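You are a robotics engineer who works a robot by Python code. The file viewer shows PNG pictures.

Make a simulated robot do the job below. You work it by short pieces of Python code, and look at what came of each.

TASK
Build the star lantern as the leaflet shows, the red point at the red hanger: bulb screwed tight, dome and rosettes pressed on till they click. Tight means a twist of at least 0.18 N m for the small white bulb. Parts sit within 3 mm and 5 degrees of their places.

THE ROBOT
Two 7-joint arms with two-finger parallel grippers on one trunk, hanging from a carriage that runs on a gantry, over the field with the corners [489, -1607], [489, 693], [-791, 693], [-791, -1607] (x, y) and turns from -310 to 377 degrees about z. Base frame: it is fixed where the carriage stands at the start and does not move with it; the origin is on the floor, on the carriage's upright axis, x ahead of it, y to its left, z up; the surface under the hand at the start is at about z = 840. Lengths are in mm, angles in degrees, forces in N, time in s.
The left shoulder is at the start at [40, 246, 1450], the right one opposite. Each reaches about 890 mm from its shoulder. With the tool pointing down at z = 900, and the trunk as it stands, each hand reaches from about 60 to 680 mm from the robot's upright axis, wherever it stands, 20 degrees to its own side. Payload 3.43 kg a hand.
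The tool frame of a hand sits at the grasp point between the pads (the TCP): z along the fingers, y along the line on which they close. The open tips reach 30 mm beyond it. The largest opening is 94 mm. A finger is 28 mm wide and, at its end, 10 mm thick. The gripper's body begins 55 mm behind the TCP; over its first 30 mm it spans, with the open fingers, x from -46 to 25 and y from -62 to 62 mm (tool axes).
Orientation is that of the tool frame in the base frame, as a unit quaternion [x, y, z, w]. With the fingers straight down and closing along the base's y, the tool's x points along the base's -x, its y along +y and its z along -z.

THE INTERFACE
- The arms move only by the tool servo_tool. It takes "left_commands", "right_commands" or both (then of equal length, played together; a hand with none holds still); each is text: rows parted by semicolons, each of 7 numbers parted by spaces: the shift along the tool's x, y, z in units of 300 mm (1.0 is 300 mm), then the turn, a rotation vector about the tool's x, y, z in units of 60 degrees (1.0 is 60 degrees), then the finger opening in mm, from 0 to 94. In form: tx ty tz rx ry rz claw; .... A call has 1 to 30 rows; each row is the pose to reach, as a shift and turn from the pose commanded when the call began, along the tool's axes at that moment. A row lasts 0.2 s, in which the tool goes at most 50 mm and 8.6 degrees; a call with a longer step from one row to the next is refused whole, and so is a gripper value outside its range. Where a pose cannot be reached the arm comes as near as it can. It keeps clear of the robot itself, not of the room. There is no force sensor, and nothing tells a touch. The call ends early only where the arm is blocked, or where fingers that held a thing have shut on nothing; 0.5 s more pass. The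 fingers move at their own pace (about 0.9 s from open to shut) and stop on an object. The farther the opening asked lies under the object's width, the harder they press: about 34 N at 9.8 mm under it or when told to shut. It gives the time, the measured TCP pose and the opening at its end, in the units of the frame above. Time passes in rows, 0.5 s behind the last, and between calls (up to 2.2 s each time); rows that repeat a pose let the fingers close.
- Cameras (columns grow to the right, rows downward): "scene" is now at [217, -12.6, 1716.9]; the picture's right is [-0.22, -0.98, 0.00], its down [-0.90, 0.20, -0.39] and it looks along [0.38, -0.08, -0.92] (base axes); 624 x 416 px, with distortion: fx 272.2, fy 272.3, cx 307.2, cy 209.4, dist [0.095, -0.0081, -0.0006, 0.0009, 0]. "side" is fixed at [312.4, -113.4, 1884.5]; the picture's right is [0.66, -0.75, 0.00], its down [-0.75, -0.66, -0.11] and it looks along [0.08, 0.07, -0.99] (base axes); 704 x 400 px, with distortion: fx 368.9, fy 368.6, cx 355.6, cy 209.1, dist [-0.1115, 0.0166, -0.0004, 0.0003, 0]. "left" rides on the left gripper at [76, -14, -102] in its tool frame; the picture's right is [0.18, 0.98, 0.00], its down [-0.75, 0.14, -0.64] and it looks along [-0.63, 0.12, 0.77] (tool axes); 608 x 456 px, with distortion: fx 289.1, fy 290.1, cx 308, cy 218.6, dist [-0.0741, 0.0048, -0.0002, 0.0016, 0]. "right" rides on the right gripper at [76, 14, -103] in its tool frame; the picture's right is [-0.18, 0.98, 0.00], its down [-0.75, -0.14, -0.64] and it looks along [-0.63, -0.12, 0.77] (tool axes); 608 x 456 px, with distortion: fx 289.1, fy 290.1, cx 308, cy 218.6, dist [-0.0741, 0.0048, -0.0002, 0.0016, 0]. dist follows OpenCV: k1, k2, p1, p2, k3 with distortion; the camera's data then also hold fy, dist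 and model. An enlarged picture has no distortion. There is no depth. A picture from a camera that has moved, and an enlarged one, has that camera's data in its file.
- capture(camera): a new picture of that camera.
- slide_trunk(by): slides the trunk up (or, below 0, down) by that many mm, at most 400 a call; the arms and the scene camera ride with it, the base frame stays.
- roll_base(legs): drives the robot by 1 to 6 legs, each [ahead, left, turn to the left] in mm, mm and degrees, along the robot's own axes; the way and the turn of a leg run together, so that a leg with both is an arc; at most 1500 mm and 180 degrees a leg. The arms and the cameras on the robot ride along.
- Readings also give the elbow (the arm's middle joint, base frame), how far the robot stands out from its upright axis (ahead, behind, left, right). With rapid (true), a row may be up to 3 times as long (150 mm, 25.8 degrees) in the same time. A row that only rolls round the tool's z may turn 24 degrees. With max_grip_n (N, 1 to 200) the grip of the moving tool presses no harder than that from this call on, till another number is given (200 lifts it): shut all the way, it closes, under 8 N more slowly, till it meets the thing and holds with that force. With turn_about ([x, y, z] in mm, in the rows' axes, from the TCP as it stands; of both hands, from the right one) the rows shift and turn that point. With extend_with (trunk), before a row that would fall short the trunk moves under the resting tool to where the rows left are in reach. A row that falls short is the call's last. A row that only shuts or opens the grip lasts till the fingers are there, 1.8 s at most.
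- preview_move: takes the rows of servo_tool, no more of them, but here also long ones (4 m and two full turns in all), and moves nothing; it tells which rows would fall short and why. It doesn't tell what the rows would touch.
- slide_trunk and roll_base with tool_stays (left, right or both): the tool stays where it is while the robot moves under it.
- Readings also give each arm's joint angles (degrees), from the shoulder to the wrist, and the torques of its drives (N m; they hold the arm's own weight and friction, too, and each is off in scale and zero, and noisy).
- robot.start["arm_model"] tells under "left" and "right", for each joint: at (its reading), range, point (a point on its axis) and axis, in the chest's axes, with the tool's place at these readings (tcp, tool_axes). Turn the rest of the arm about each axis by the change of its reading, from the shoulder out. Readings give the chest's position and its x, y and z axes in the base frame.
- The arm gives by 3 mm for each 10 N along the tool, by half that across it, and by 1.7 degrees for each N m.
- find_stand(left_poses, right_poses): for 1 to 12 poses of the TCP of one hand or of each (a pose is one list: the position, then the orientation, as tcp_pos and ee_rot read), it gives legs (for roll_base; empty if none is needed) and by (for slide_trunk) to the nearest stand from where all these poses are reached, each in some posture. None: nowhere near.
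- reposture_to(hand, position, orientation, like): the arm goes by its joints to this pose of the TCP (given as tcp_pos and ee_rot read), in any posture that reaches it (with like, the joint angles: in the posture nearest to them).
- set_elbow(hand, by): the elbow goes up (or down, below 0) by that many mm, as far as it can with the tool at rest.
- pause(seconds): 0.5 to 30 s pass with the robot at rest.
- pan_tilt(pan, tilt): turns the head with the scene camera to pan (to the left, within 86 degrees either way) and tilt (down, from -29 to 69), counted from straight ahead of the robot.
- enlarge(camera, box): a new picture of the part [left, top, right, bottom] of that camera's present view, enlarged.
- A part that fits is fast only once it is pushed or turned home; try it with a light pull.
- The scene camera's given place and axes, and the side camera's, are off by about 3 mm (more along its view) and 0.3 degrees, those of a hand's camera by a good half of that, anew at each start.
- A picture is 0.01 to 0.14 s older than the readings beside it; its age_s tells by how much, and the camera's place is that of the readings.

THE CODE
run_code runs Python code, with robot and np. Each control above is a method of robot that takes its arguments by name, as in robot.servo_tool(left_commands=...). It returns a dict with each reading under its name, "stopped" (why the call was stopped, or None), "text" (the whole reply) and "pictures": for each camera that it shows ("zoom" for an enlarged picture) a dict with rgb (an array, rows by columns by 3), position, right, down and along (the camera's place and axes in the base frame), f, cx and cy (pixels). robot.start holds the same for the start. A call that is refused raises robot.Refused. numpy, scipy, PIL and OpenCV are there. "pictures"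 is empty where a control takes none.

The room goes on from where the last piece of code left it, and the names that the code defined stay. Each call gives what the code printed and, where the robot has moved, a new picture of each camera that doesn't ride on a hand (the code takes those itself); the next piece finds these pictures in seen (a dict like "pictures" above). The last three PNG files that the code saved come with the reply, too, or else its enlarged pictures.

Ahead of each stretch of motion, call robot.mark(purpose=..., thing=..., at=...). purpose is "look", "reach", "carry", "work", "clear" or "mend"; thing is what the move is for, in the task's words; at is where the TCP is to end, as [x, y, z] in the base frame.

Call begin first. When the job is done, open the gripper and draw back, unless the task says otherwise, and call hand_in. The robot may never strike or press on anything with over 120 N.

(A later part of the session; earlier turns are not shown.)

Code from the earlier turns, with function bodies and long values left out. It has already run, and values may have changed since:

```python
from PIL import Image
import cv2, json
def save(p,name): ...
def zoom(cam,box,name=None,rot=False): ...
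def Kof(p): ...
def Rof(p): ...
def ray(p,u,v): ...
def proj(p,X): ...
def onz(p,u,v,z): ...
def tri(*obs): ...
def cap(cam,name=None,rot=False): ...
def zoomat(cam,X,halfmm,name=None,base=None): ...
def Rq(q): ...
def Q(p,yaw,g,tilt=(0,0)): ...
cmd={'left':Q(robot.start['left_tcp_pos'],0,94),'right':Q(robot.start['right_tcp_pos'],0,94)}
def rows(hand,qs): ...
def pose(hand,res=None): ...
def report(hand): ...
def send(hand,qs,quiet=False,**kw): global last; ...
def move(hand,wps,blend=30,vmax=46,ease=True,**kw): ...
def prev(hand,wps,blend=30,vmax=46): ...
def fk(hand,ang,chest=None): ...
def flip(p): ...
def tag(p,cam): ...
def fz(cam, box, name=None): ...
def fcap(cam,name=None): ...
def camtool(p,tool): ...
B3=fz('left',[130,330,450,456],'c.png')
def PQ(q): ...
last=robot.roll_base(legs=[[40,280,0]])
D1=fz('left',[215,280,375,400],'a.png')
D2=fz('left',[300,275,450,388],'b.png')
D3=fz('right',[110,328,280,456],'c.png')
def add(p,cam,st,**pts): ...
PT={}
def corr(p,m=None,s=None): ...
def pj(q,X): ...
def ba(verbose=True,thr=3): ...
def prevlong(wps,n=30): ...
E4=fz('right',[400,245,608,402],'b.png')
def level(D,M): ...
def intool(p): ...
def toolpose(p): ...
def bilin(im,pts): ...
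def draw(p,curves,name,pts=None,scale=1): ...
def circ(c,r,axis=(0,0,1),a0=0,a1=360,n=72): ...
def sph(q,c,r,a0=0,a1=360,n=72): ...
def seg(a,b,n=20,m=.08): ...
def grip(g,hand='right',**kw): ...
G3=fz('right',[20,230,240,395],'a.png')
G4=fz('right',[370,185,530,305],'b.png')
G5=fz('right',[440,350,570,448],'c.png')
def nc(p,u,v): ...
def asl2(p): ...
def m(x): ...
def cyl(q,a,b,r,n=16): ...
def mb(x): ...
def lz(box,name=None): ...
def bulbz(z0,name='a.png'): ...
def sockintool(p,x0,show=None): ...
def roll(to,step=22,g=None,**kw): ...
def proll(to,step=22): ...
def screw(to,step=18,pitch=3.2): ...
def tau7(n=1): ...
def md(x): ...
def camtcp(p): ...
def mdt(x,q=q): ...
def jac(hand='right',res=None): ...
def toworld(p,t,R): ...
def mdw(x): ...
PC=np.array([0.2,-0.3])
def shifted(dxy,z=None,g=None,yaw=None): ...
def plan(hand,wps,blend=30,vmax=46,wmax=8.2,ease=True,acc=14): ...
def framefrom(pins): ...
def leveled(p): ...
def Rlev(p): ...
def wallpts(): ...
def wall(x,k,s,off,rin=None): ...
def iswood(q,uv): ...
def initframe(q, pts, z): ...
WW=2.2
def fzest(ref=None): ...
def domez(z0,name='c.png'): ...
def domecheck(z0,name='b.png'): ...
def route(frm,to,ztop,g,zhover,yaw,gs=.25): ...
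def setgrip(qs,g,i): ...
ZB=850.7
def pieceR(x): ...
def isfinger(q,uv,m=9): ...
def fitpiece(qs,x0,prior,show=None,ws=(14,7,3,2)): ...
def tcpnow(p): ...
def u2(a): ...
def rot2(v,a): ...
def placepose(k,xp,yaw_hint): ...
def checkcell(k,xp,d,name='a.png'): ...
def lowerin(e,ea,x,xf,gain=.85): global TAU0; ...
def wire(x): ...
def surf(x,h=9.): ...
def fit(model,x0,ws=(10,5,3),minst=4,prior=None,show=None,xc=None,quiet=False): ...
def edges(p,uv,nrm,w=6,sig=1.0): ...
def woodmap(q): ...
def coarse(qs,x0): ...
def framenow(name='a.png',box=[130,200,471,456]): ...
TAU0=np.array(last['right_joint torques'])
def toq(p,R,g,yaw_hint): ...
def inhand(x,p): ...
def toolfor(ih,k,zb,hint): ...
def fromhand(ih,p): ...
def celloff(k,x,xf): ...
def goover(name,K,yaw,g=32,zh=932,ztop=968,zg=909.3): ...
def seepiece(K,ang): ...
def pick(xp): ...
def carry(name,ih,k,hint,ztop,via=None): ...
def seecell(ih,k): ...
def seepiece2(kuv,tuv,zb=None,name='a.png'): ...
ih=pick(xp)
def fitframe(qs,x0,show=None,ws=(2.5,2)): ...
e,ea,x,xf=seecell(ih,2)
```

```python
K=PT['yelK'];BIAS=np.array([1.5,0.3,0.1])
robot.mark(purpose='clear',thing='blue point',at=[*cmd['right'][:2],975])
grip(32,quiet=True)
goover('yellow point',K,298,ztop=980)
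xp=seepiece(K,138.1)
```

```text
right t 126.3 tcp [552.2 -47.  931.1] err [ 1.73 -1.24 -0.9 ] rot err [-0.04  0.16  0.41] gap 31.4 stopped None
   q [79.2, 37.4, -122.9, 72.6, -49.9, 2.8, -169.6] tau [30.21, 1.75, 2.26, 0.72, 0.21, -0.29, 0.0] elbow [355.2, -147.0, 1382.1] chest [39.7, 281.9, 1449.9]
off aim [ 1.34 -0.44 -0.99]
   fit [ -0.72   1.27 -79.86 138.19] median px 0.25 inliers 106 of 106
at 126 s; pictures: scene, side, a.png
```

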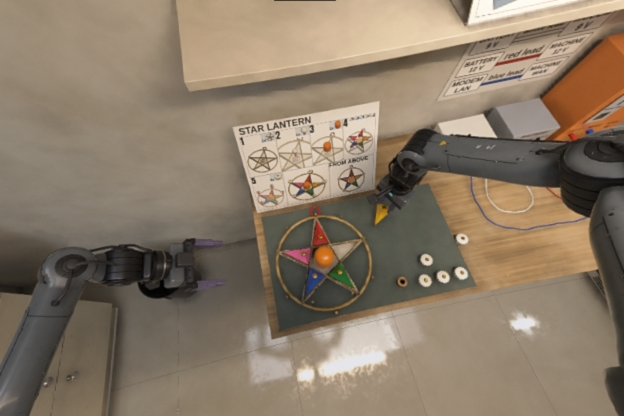

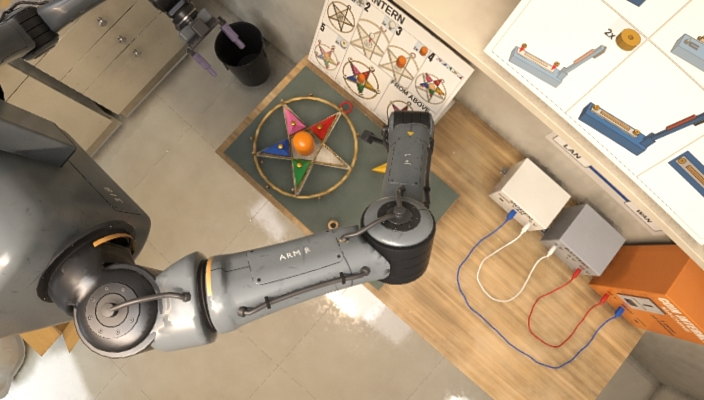

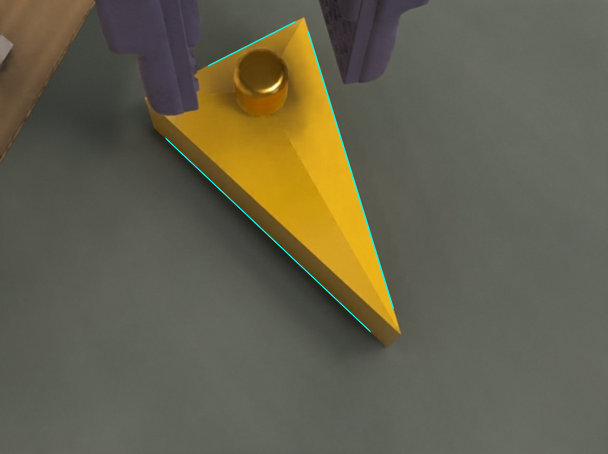

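```python
ih=pick(xp)
BIAS=np.array([0.8,0.2,0.1])
g=toolfor(ih,-1,869.5,85);g[4:6]=0;c=cmd['right'];print(g)
a=c.copy();a[2]=962;a[3]-=15
m_=g.copy();m_[:2]+=[18,-35];m_[2]=968;m_[3]+=12
b=g.copy();b[2]=962
qs=plan('right',[(a,35),m_,b,(g,22)],blend=[20,20,12],wmax=8.45);print(len(qs))
t_=robot.preview_move(right_commands=rows('right',qs[:30]))['text'];print(t_)
if 'every' in t_ and len(qs)<=30:
    robot.mark(purpose='carry',thing='yellow point',at=[g[0],g[1],913])
    send('right',qs)
    e,ea,x,xf=seecell(ih,-1)
```

```text
right t 128.7 tcp [552.  -45.  910.1] err [ 1.82 -0.23 -0.24] rot err [-0.04  0.16 -0.1 ] gap 12.3 stopped None
   q [76.5, 35.6, -123.1, 69.2, -48.0, 3.1, -169.8] tau [30.17, 2.01, 2.16, 0.27, 0.12, -0.19, -0.05] elbow [359.1, -138.5, 1367.6] chest [39.7, 281.9, 1449.9]
   fit [ -0.42   0.11 -58.3  138.2 ] median px 0.01 inliers 63 of 63
[450.3  124.55 927.7   84.29   0.     0.     0.  ]
29
every row is in reach
right t 135.1 tcp [451.8 123.4 926.7] err [ 1.5  -1.15 -1.  ] rot err [-0.08  0.09  0.2 ] gap 12.3 stopped None
   q [59.8, 32.5, -94.7, 90.8, -68.4, -25.4, 60.1] tau [26.01, 1.57, 3.23, 6.38, -0.01, -0.19, -0.08] elbow [340.2, -123.0, 1296.1] chest [39.7, 281.9, 1449.4]
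[(153, -16.0, 62.2), (151, -16.1, 62.3), (149, -16.2, 62.4), (149, -16.1, 62.3), (145, -17.3, 64.1), (145, -13.9, 62.9), (128, -18.0, 61.7), (126, -14.9, 64.8), (104, -16.9, 64.1), (95, -16.3, 59.4)]
   fit [-16.08  62.26 -61.56  -3.36] median px 0.18 inliers 153 of 180
frame at [435.29 185.48 864.66] -3.3628677141116885
   fit [  0.18  -0.4  -58.3  -75.23] median px 0.02 inliers 63 of 63
   as gripped [  0.09  -0.31 -58.3  -75.23]
cell minus piece [-0.15  0.99] angle -0.1310651147271642 bottom over wall 3.2624119568779264
at 135 s; pictures: scene, side, c.png, a.png, b.png
```

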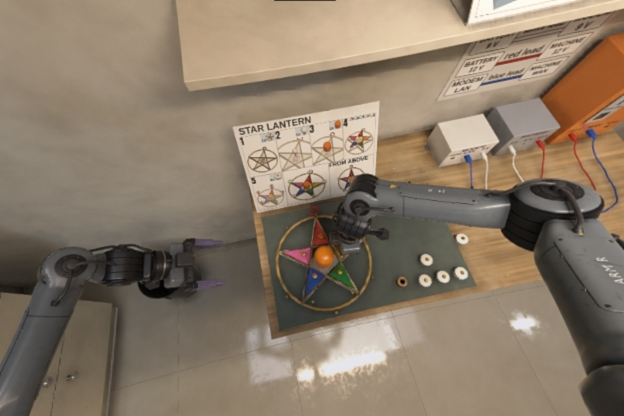

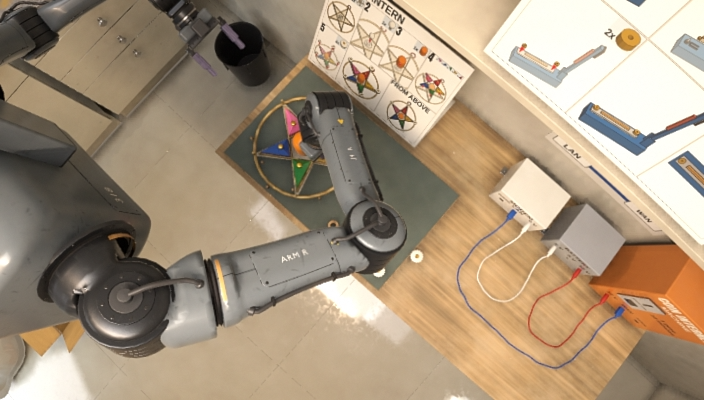

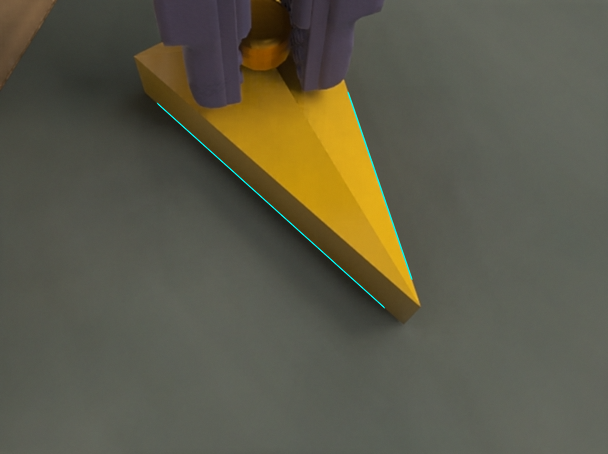

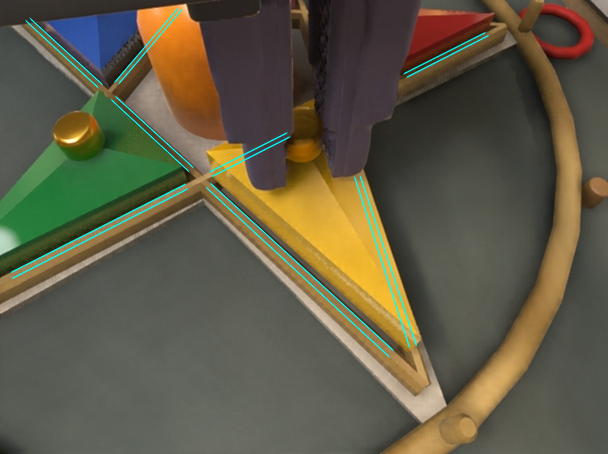

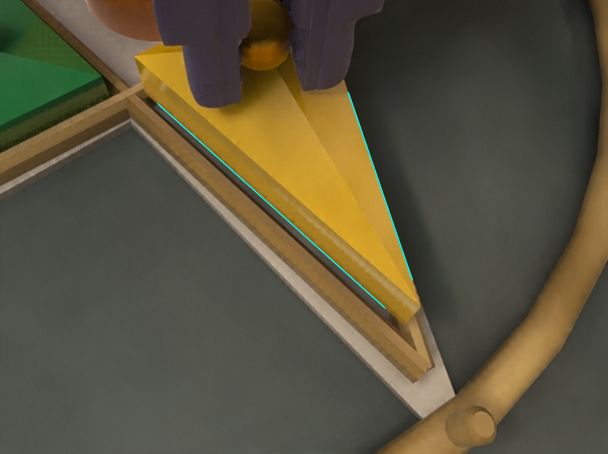

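```python
F=lowerin(e,ea,x,xf,gain=.8)
e,ea,x,xf=seecell(ih,-1)
N3=lz([340,275,442,352],'c.png')
```

```text
right t 136.1 tcp [453.  124.5 914. ] err [ 2.82 -0.84  0.46] rot err [-0.16  0.01  0.33] gap 12.3 stopped None
   q [58.7, 31.5, -95.2, 88.7, -66.9, -25.8, 58.7] tau [25.01, 1.18, 3.02, 7.18, 0.54, 0.02, -0.05] elbow [341.3, -113.0, 1291.2] chest [39.8, 281.6, 1449.5]
   push of the hand (N) [ 0.32  2.24 -2.91]
[(143, -15.8, 60.9), (139, -15.7, 60.9), (138, -17.1, 63.1), (135, -16.1, 61.4), (131, -17.3, 63.0), (123, -15.6, 60.5), (119, -17.8, 60.3), (111, -18.0, 60.4), (110, -16.2, 60.0), (110, -18.0, 60.4)]
   fit [-15.8   60.89 -48.64  -3.31] median px 0.24 inliers 147 of 172
frame at [436.29 185.77 865.29] -3.307543545643336
   fit [  0.26  -0.02 -58.3  -75.33] median px 0.12 inliers 64 of 64
   as gripped [  0.15  -0.43 -58.3  -75.24]
cell minus piece [ 0.11 -0.75] angle 0.021001964831953046 bottom over wall -9.65524338052925
at 136 s; pictures: scene, side, a.png, b.png, c.png
```

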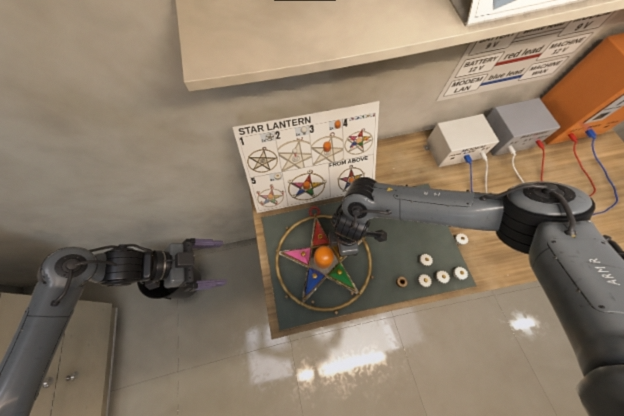

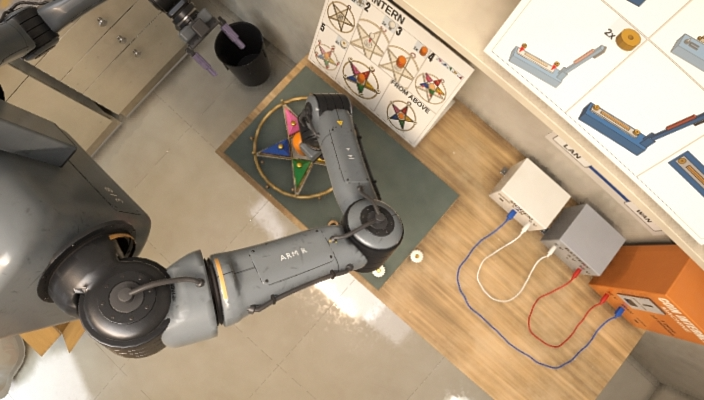

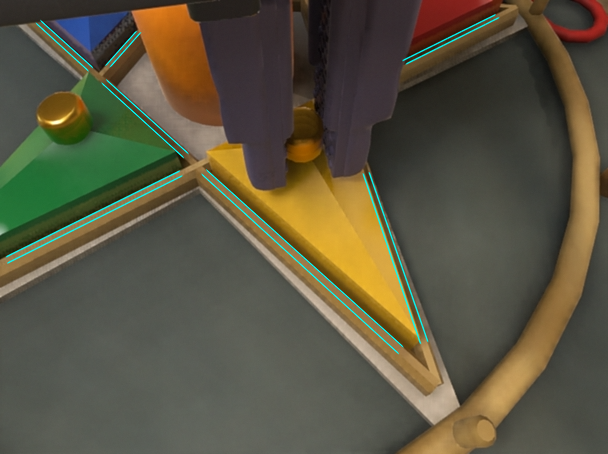

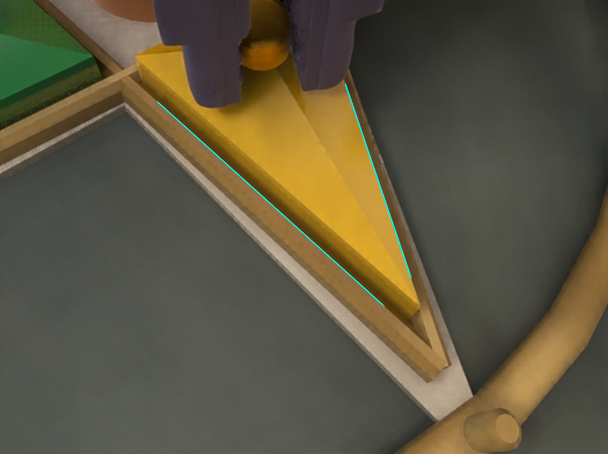

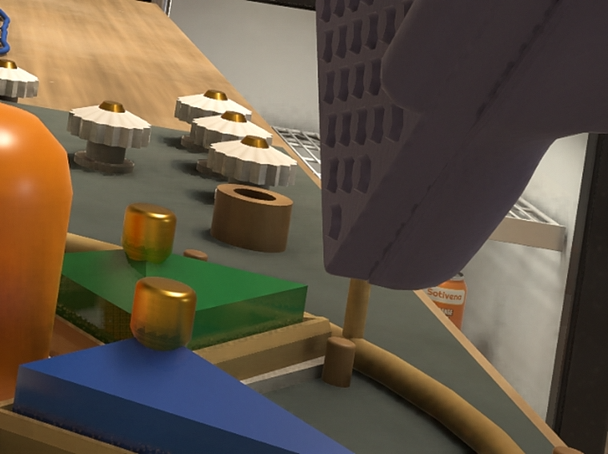

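```python
BIAS=np.array([1.5,0.0,0.1])
robot.mark(purpose='clear',thing='yellow point',at=[*cmd['right'][:2],950])
grip(28,quiet=True)
K=PT['ros4'];print([PT['ros%d'%i] for i in range(1,6)])
goover('rosette',K,90,g=52,zh=918,ztop=950,zg=889)
P1=fz('right',[230,250,380,363],'a.png')
lz([340,260,442,337],'b.png')
D7=tag(zoom('scene',[270,205,378,315],'c.png'),'scene')
```

```text
[array([308.61, -92.57, 878.25]), array([ 308.81, -147.32,  878.27]), array([ 309.28, -202.47,  878.25]), array([ 365.69, -120.35,  878.26]), array([ 407.69, -257.46,  868.7 ])]
right t 139.6 tcp [ 366.6 -122.1  918.5] err [ 2.41 -1.75  0.5 ] rot err [0.   0.16 0.32] gap 51.4 stopped None
   q [55.2, 69.5, -99.4, 102.2, -50.3, -19.5, 26.5] tau [15.98, 6.73, 2.57, 5.16, 0.03, -0.34, -0.03] elbow [200.8, -270.7, 1362.3] chest [39.9, 282.0, 1450.8]
at 140 s; pictures: scene, side, a.png, b.png, c.png
```

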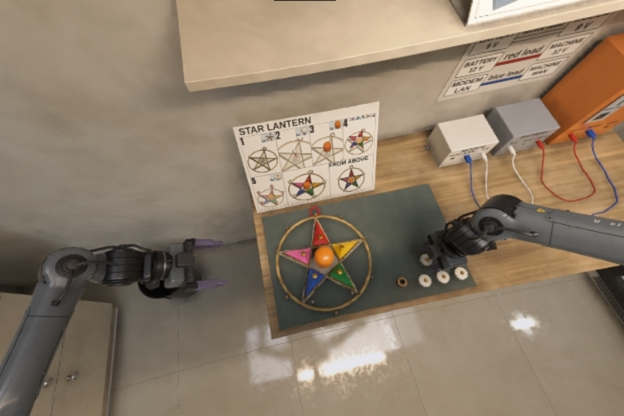

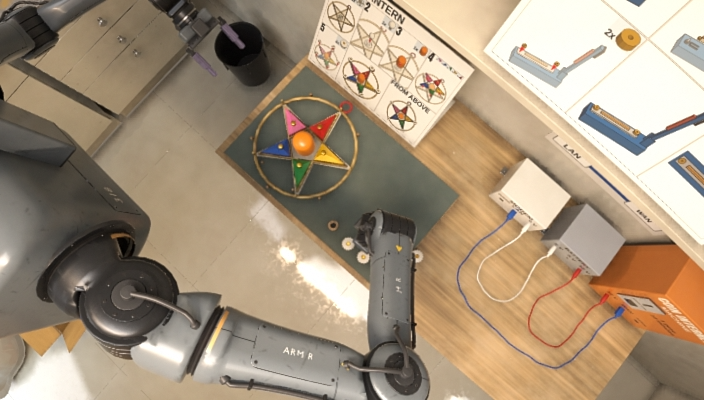

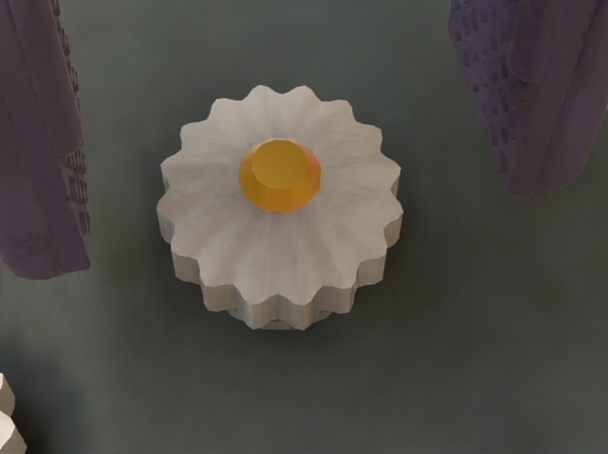

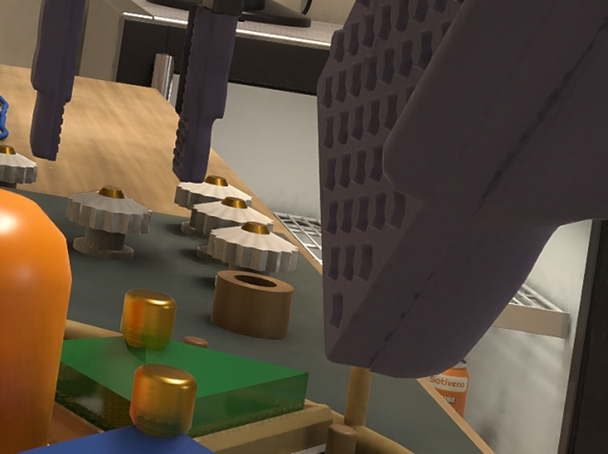

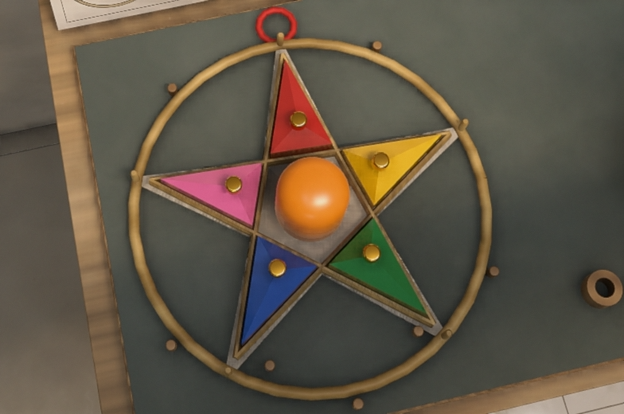

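```python
q=leveled(P1);t=tcpnow(P1);zb=ZB-t[2];print(t-cmd['right'][:3],zb)
HR=27.5
k=onz(q,279,164,zb+HR);print(k)
top=[(261,85),(305,85),(345,101),(380,128),(400,167),(403,212),(386,254),(353,286),(305,305),(254,304),(203,286),(172,252),(157,208),(162,164),(183,126),(219,99)]
bot=[(303,331),(251,329),(206,310),(175,278),(349,312),(382,281)]
for h in(19,20,21):
    X=np.array([onz(q,*uv,zb+h) for uv in top]);c=X.mean(0);print(h,c,np.linalg.norm(X-c,axis=1).mean(),np.degrees(np.angle(np.exp(16j*np.arctan2(*(X-c)[:,1::-1].T)).sum()))/16)
for h in(10,11,12):
    X=np.array([onz(q,*uv,zb+h) for uv in bot]);print(h,np.linalg.norm((X-k)[:,:2],axis=1))
xr=fit(lambda x:[(q,circ([x[0],x[1],zb+HR],x[2])),(q,circ([x[0],x[1],zb+x[3]],x[4],a0=160,a1=380))],[k[0],k[1],3.9,24,6],ws=(4,2),show=['a.png'],minst=3)
```

```text
[ 2.29 -0.71 -0.15] -67.14543453218914
[  0.09   2.75 -39.65]
19 [  0.43   3.53 -48.15] 18.37374371197306 0.14769204372911407
20 [  0.33   3.   -47.15] 18.253443007692535 0.14769204372911468
21 [  0.24   2.48 -46.15] 18.133142303412 0.14769204372911637
10 [17.71 17.55 17.82 18.12 17.76 18.14]
11 [18.09 17.93 18.11 18.27 18.06 18.31]
12 [18.47 18.31 18.4  18.43 18.37 18.48]
   fit [ 0.13  2.8   3.97 24.46  5.94] median px 0.22 inliers 143 of 144
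at 140 s; pictures: a.png
```

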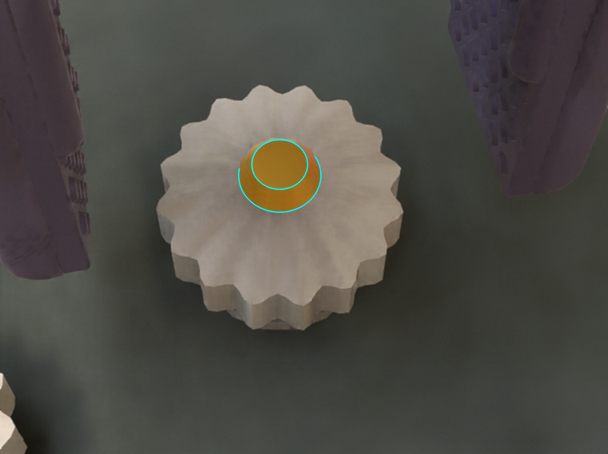

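```python
def seeros(zb,xy0=None,name='a.png',box=[230,240,380,353],zprior=.03):
    p=fz('right',box);q=leveled(p)
    if xy0 is None:
        hsv=cv2.cvtColor(cv2.GaussianBlur(p['rgb'],(0,0),1),cv2.COLOR_RGB2HSV);m=((hsv[...,0]>10)&(hsv[...,0]<32)&(hsv[...,1]>175)).astype(np.uint8)
        m=cv2.morphologyEx(m,cv2.MORPH_CLOSE,np.ones((9,9)))
        cs=[cv2.convexHull(c) for c in cv2.findContours(m,cv2.RETR_EXTERNAL,cv2.CHAIN_APPROX_NONE)[0]];u0=pj(q,[0,0,zb+25])[0]
        cs=[cv2.minEnclosingCircle(c) for c in cs if cv2.contourArea(c)>1500];uv=min(cs,key=lambda c:np.linalg.norm(np.array(c[0])-u0))[0]
        xy0=onz(q,*uv,zb+24.7)[:2]
    a=cmd['right'][3]+180
    x=fit(lambda x:[(q,circ([x[0],x[1],x[2]+HR],3.97)),(q,circ([x[0],x[1],x[2]+24.46],5.94,a0=a-100,a1=a+100))],[*xy0,zb],ws=(6,3,2),show=[name],minst=3,prior=[3,3,zprior])
    return x,p
def pickros(x,yaw,depth=38):
    c=cmd['right'].copy();g=c.copy();g[3]=yaw;g[:2]+=.85*(x[:2]-Rq(g).apply([*PC,0])[:2]);g[2]+=x[2]+depth
    g1=g.copy();g1[2]+=15
    move('right',[(g1,12),(g,12)],blend=6,quiet=True)
    grip(0,max_grip_n=28)
    assert 31<last['right_finger_gap']<38
pickros(np.array([.13,2.8,zb]),101.3)
p=fz('right',[230,240,380,353]);zb=ZB-tcpnow(p)[2];print(zb)
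xr,P2=seeros(zb)
lz([340,260,442,337],'b.png')
```

```text
right t 142.0 tcp [ 365.  -116.8  887.9] err [ 0.99  1.05 -0.95] rot err [0.06 0.25 0.06] gap 32.6 stopped None
   q [53.2, 66.3, -101.1, 98.1, -46.4, -19.5, 14.1] tau [16.83, 6.36, 1.96, 4.39, 0.06, -0.23, -0.08] elbow [209.5, -262.6, 1347.1] chest [39.8, 282.0, 1450.8]
-37.597194689386015
   fit [  0.35  -0.63 -37.6 ] median px 0.25 inliers 140 of 141
at 142 s; pictures: scene, side, a.png, b.png
```

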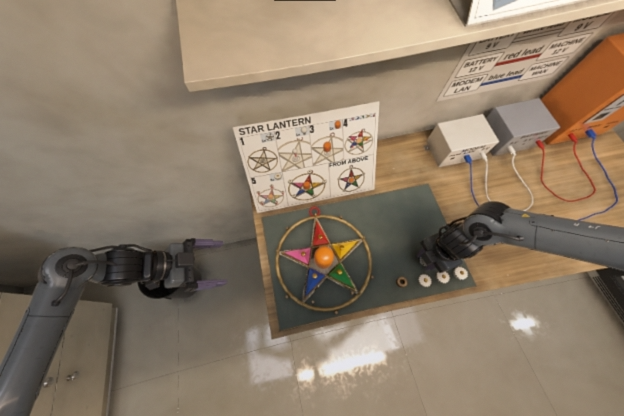

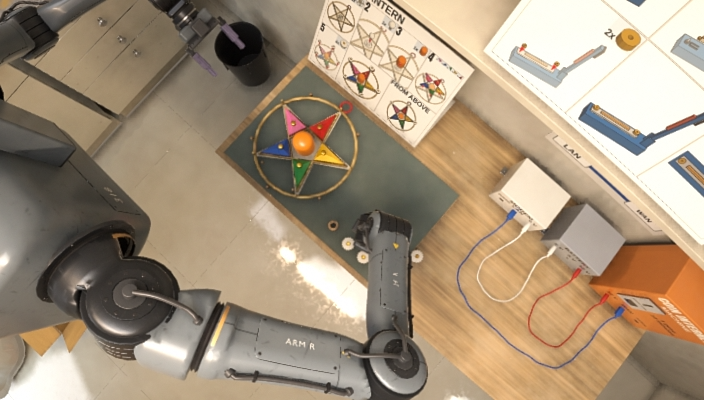

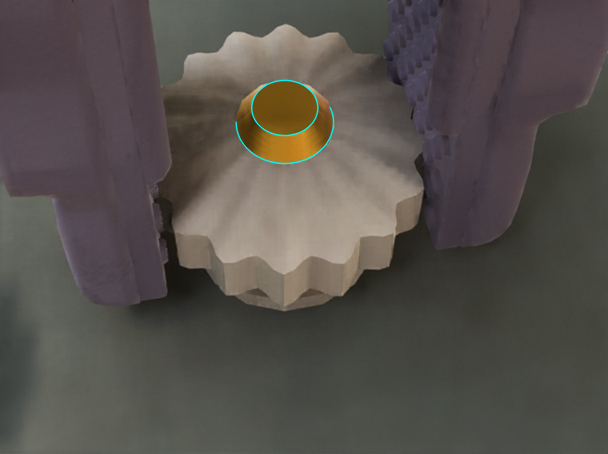

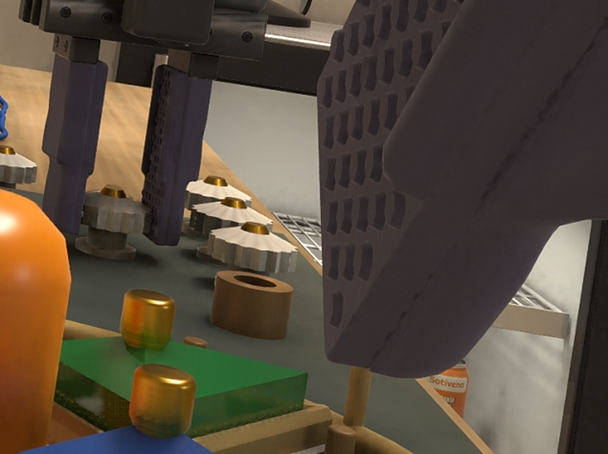

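```python
RPIN=147.16;ZPIN=878.25;FC=np.array([435.4,186.0]);FA=-3.35;BIAS=np.array([1.2,0.0,0.0])
ihr=Rlev(P2).inv().apply(xr);print(ihr)
def pinpose(k,ihr,yaw,h):
    g=Q([0,0,0],yaw,0);g[:3]=np.r_[FC+RPIN*u2(FA+72*k),ZPIN+h]-Rq(g).apply(ihr)-BIAS;return g
g=pinpose(-1,ihr,101.3,34);c=cmd['right'];a=c.copy();a[2]=940
robot.mark(purpose='carry',thing='rosette',at=[g[0],g[1],899])
move('right',[(a,35),g],blend=25)
xf,t=framenow('a.png',[130,170,471,426])
P3=fz('right',[240,275,360,365],'b.png')
lz([255,255,357,332],'c.png')
```

```text
[ 0.74 -0.39 37.6 ]
right t 144.4 tcp [471.5  44.3 949.1] err [ 0.6   0.03 -0.75] rot err [0.06 0.25 0.06] gap 32.4 stopped None
   q [62.8, 42.6, -94.2, 92.6, -67.6, -20.5, 35.3] tau [25.38, 2.58, 3.23, 5.43, 0.04, -0.33, -0.01] elbow [320.4, -170.3, 1327.2] chest [39.8, 282.0, 1450.9]
[(47, -38.0, 141.4), (47, -38.0, 141.4), (47, -35.8, 141.9), (46, -35.8, 142.0), (45, -35.7, 141.9), (44, -35.7, 142.0), (44, -35.7, 142.3), (43, -37.7, 142.9), (39, -34.2, 138.0), (25, -35.6, 142.7)]
   fit [-38.05 141.36 -84.36  -3.4 ] median px 0.19 inliers 47 of 51
frame at [433.85 185.75 864.7 ] -3.4038697114665193
at 144 s; pictures: scene, side, a.png, b.png, c.png
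```

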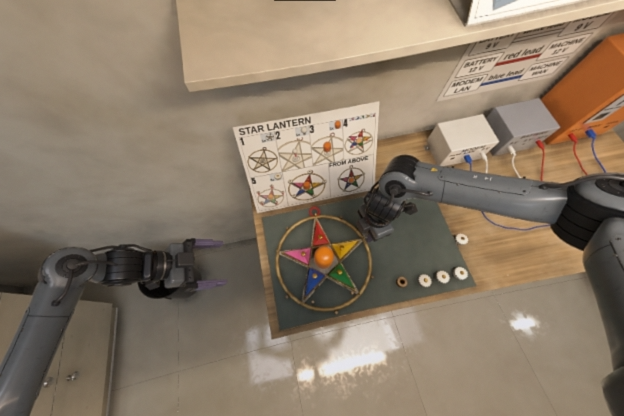

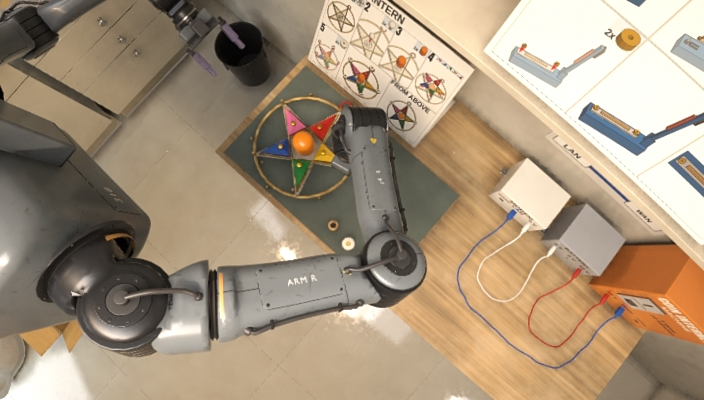

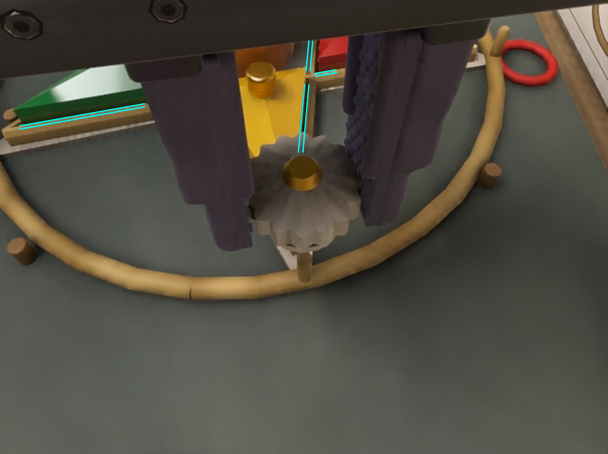

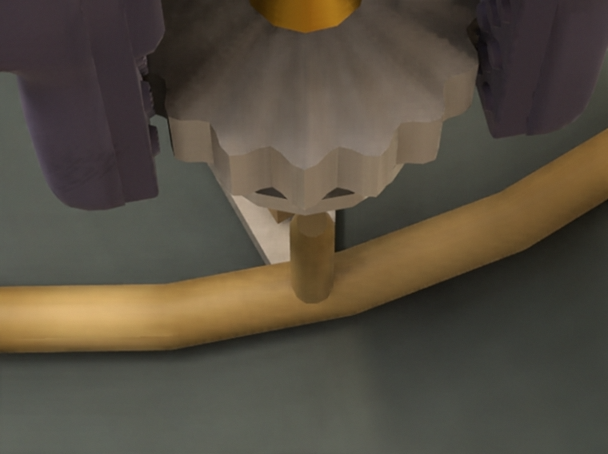

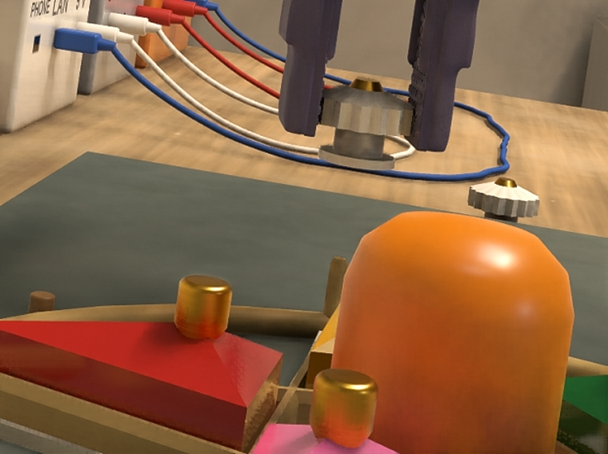

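```python
RT=4.3;RR=147.16;DZR=22.5;RPN=2.75   # hoop tube radius, hoop radius, pin top over hoop axis, pin radius
def ringv(x,i,rr=None): return np.array([*(np.array(x[:2])+(rr or RR)*u2(x[3]+9*i)),x[2]])
def ringmodel(qs,x0,pins):
    vis=[]
    for q in qs:
        for i in range(40):
            C=seg(ringv(x0,i),ringv(x0,i+1),8,.02)
            if ((C-q['position'])@q['along']>30).all():
                uv=pj(q,C)
                if iswood(q,uv).all() and not isfinger(q,uv,12).any(): vis.append((q,i))
    def mod(x):
        rt,rr=(x[4],x[5]) if len(x)>4 else (RT,RR)
        out=[(q,s) for q,i in vis for s in cyl(q,ringv(x,i,rr),ringv(x,i+1,rr),rt,5)]
        for q,k in pins:
            P_=np.array([*(np.array(x[:2])+RPIN*u2(x[3]+72*k)),x[2]]);out+=[(q,s) for s in cyl(q,P_+[0,0,6],P_+[0,0,DZR-3],RPN,12)]
        return out
    return mod
# calibration on the earlier close view, where the frame's place is known
qs=[corr(p) for p in(G3,G4,G5,E4,D3,B3,D1,D2)];x0=[433.95,185.8,855.8,-.03,4.3,147.16]
xc_=fit(ringmodel(qs,x0,[(qs[0],0),(qs[1],-2),(qs[2],2),(qs[3],-2)]),x0,ws=(6,3,2),show=['a.png','b.png','c.png'])
```

```text
fit [433.91 185.87 855.15  -0.04   4.43 147.12] median px 0.5 inliers 634 of 885
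at 144 s; pictures: a.png, b.png, c.png
```

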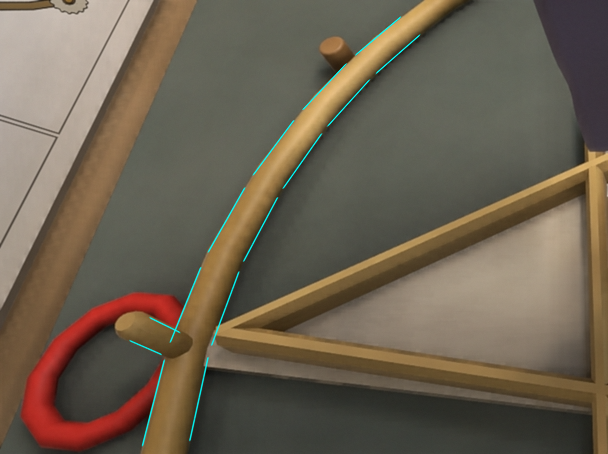

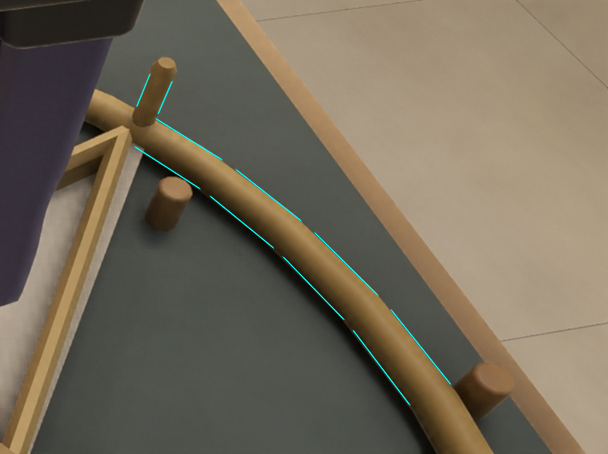

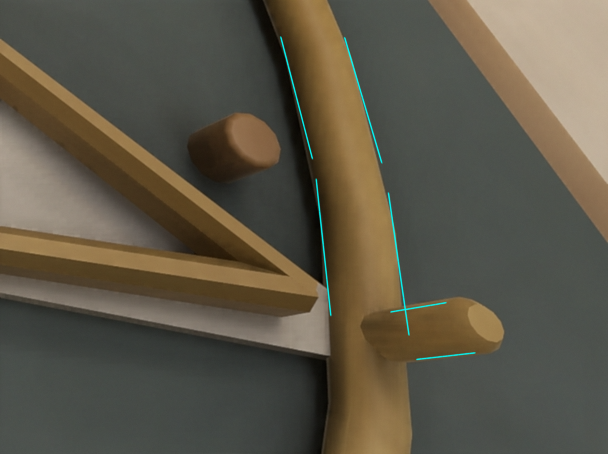

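```python
NR=40;PH=0;RPN=2.9
def ringv(x,i,rr=None): return np.array([*(np.array(x[:2])+(rr or RR)*u2(x[3]+PH+360/NR*i)),x[2]])
def ringmodel(qs,x0,pins,pz=(6,20)):
    vis=[]
    for q in qs:
        for i in range(NR):
            C=seg(ringv(x0,i),ringv(x0,i+1),8,.02)
            if ((C-q['position'])@q['along']>30).all():
                uv=pj(q,C)
                if iswood(q,uv).all() and not isfinger(q,uv,12).any(): vis.append((q,i))
    def mod(x):
        rt,rr=(x[4],x[5]) if len(x)>4 else (RT,RR)
        out=[(q,s) for q,i in vis for s in cyl(q,ringv(x,i,rr),ringv(x,i+1,rr),rt,5)]
        for q,k in pins:
            P_=np.array([*(np.array(x[:2])+RPIN*u2(x[3]+72*k)),x[2]]);out+=[(q,s) for s in cyl(q,P_+[0,0,pz[0]],P_+[0,0,pz[1]],RPN,12)]
        return out
    return mod
for NR,PH in((36,-90),(40,-90),(40,4.5),(42,-90),(44,-90),(48,-90)):
    print(NR,PH,end='');fit(ringmodel(qs[:5],xc_,[(qs[0],0),(qs[1],-2),(qs[2],2),(qs[3],-2)]),xc_,ws=(4,2))
```

```text
36 -90   fit [433.89 185.74 855.12  -0.04   4.32 147.17] median px 0.48 inliers 248 of 352
40 -90   fit [433.86 185.76 855.4   -0.03   4.25 147.12] median px 0.55 inliers 269 of 392
40 4.5   fit [433.84 185.74 855.32  -0.03   4.28 147.09] median px 0.58 inliers 256 of 380
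42 -90   fit [433.89 185.74 855.24  -0.04   4.28 147.07] median px 0.61 inliers 260 of 407
44 -90   fit [433.86 185.75 855.37  -0.03   4.29 147.07] median px 0.54 inliers 293 of 427
48 -90   fit [433.88 185.76 855.39  -0.04   4.25 147.  ] median px 0.58 inliers 306 of 456
at 144 s; pictures: none, as the robot has not moved
```

```python
NR,PH,RT,RR,ZR=36,-90,4.32,147.17,855.15;DZR=ZPIN-ZR
def seepin(k,xr,high):
    ps=[fz('right',[40,170,300,365]),fz('right',[300,150,560,345])]
    if high: ps.append(fz('right',[240,275,360,365]))
    t=tcpnow(ps[0]);qs=[leveled(p) for p in ps];x0=np.array([*(FC-t[:2]),ZR-t[2],FA]);pins=[]
    for q in qs[:2]:
        for kk in(k-1,k+1):
            P_=np.array([*(x0[:2]+RPIN*u2(FA+72*kk)),x0[2]]);C=seg(P_+[0,0,6],P_+[0,0,20],5)
            if ((C-q['position'])@q['along']>30).all():
                uv=pj(q,C);uvt=intool(ps[0]);tp=Rlev(ps[0]).inv().apply(C[-1])
                if not isfinger(q,uv,5).any() and (76-tp[0])/(tp[2]+102)<.97: pins.append((q,kk))
    if high: pins.append((qs[2],k))
    x=fit(ringmodel(qs,x0,pins),x0,ws=(12,6,3,2),prior=[3,3,.6,.3],minst=6)
    M=ringmodel(qs,x,pins)(x)
    ims=[draw(q,[pj(q,C) for qq,C in M if qq is q],None) for q in qs]
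    Image.fromarray(np.concatenate(ims[:2],1)).save('a.png')
    if high: Image.fromarray(ims[2]).save('b.png')
    pin=np.array([*(x[:2]+RPIN*u2(x[3]+72*k)),x[2]+DZR])
    print('frame at',t+x[:3],x[3],'pins used',[kk for _,kk in pins],'| pin minus rosette',pin[:2]-xr[:2],'foot over pin top',xr[2]-pin[2])
    return pin[:2]-xr[:2],xr[2]-pin[2],x
xr,P2=seeros(-37.6,name='c.png')
e,h,xf=seepin(-1,xr,True)
```

```text
fit [  0.35  -0.63 -37.6 ] median px 0.24 inliers 142 of 143
   fit [-36.   141.98 -93.67  -3.39] median px 0.25 inliers 207 of 213
frame at [435.9  186.37 855.4 ] -3.387007910209348 pins used [-2, -1] | pin minus rosette [0.77 0.21] foot over pin top 32.96816705093483
at 144 s; pictures: c.png, a.png, b.png
```

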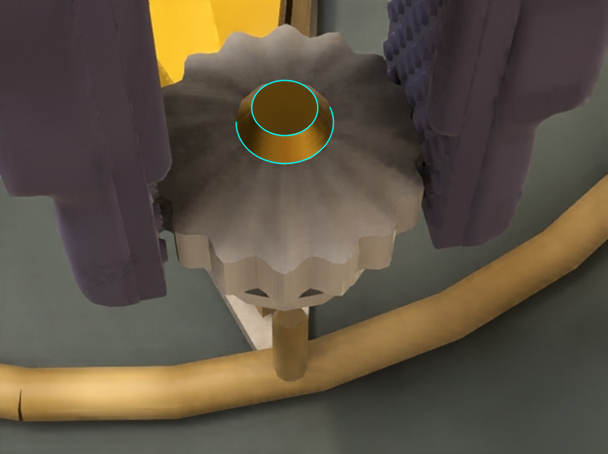

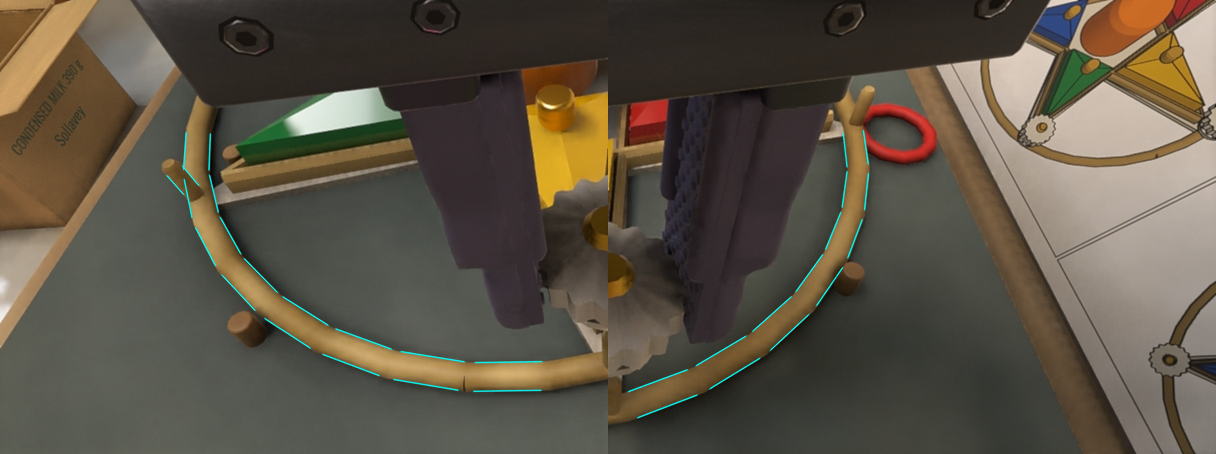

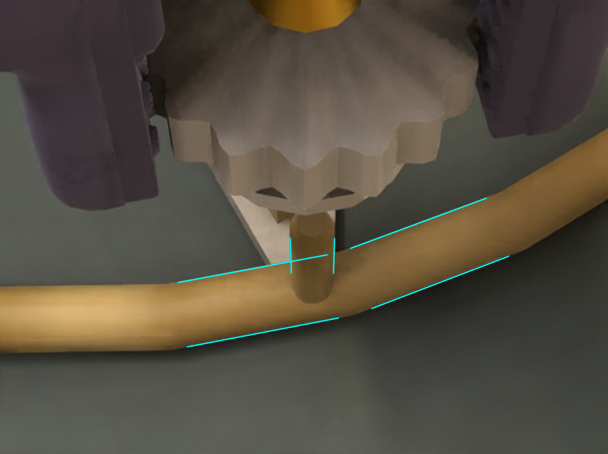

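```python
FA=-3.38
g=cmd['right'].copy();g[:2]+=.85*e;g[2]-=h-2.5
move('right',[(g,15)])
e,h,xf=seepin(-1,xr,False)
lz([255,265,357,342],'c.png')
```

```text
right t 145.5 tcp [472.8  43.4 918.6] err [ 1.25 -1.05 -0.78] rot err [0.06 0.25 0.06] gap 32.4 stopped None
   q [60.2, 40.8, -95.2, 87.8, -63.7, -21.0, 31.8] tau [25.46, 3.16, 3.28, 5.39, 0.17, -0.27, 0.0] elbow [319.6, -159.2, 1311.0] chest [39.8, 281.9, 1450.9]
   fit [-37.06 142.25 -63.05  -3.38] median px 0.24 inliers 118 of 126
frame at [436.02 186.31 855.09] -3.3751295050629246 pins used [] | pin minus rosette [-0.26  0.49] foot over pin top 2.345957352482749
at 145 s; pictures: scene, side, a.png, c.png
```

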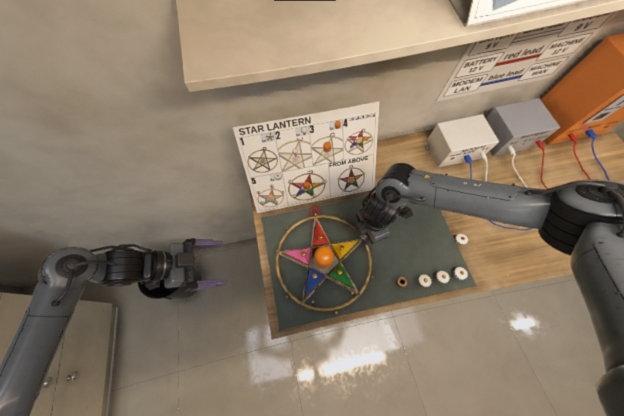

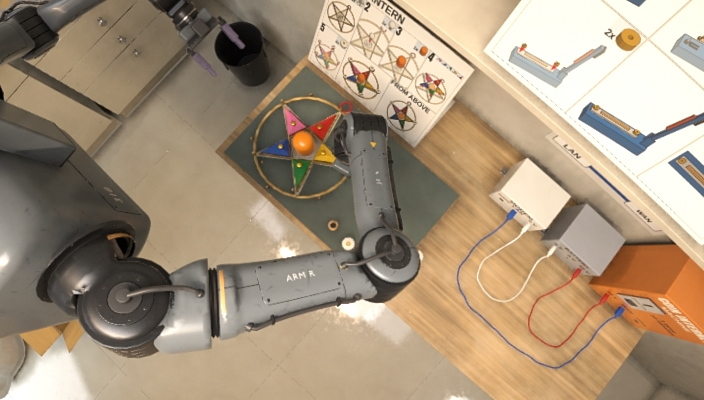

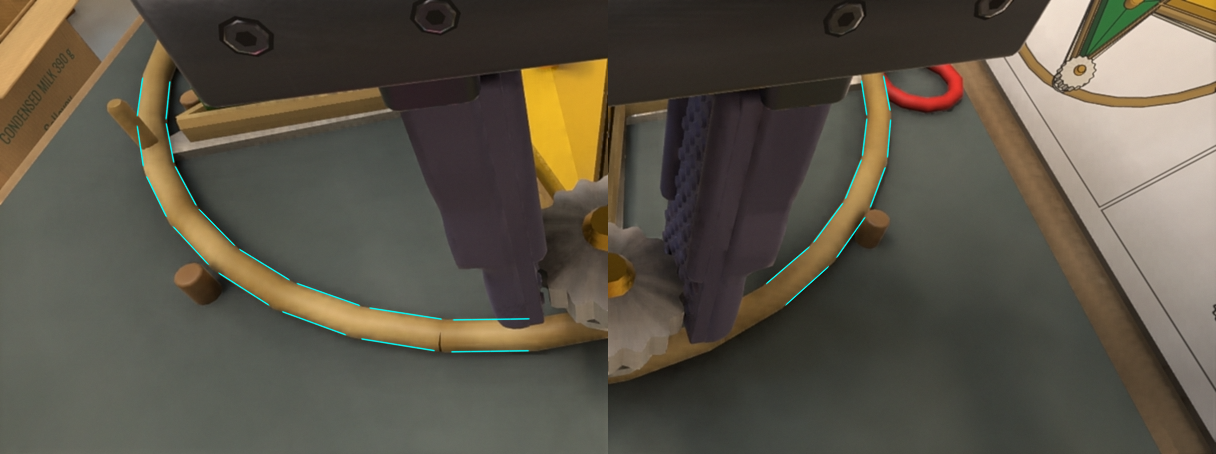

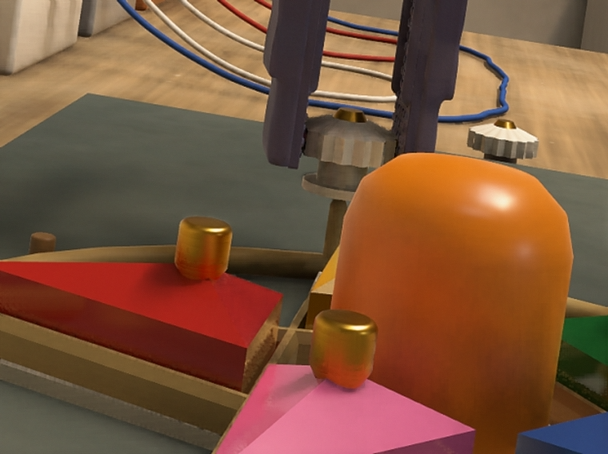

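```python
def slipon(e,h,gain=.7):
    global TAU0,Z0
    TAU0=np.array(last['right_joint torques'])
    c=cmd['right'].copy();Z0=c[2]-h;c[:2]+=gain*e;qs=[]
    for z in(1.2,-2,-5): q=c.copy();q[2]=Z0+z;qs.append(q)
    send('right',qs);return fzest()
def goz(zs):
    qs=[]
    for z in zs: q=cmd['right'].copy();q[2]=Z0+z;qs.append(q)
    send('right',qs);return fzest()
F=slipon(e,h)
e,h,xf=seepin(-1,xr,False)
if F[2]>-7 and h<-3.5:
    robot.mark(purpose='work',thing='rosette',at=[*cmd['right'][:2],Z0-16])
    F=goz([-9,-13,-16,-19])
    xr2,_=seeros(xr[2],xr[:2],name='b.png')
    e,h,xf=seepin(-1,xr,False)
lz([255,265,357,342],'c.png')
```

```text
right t 146.9 tcp [473.   45.3 912.5] err [1.63 0.51 0.47] rot err [0.06 0.25 0.06] gap 32.4 stopped None
   q [60.4, 40.2, -96.6, 86.9, -62.4, -20.6, 31.7] tau [27.13, 2.96, 3.31, 5.09, -0.05, -0.25, -0.03] elbow [320.1, -159.0, 1308.6] chest [39.8, 282.0, 1450.8]
   push of the hand (N) [-0.51 -0.58  2.68]
   fit [-36.64 141.78 -56.66  -3.36] median px 0.27 inliers 107 of 109
frame at [436.1  186.92 855.59] -3.3629776090752066 pins used [] | pin minus rosette [0.2  0.03] foot over pin top -4.040071984582411
right t 147.9 tcp [473.7  45.7 904.1] err [2.33 0.91 6.07] rot err [0.06 0.25 0.06] gap 32.4 stopped None
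   q [59.7, 39.5, -96.8, 85.4, -61.4, -20.7, 30.8] tau [20.42, 2.45, 1.91, 1.27, 1.01, -0.82, -0.1] elbow [319.6, -153.1, 1305.9] chest [39.8, 281.7, 1451.1]
   push of the hand (N) [  4.82   0.03 -16.36]
   fit [  0.34  -0.64 -37.6 ] median px 0.25 inliers 142 of 144
   fit [-36.8  141.09 -48.41  -3.36] median px 0.26 inliers 102 of 109
frame at [436.   186.71 855.29] -3.3556393731058782 pins used [] | pin minus rosette [ 0.05 -0.65] foot over pin top -12.287580939553422
at 148 s; pictures: scene, side, b.png, a.png, c.png
```

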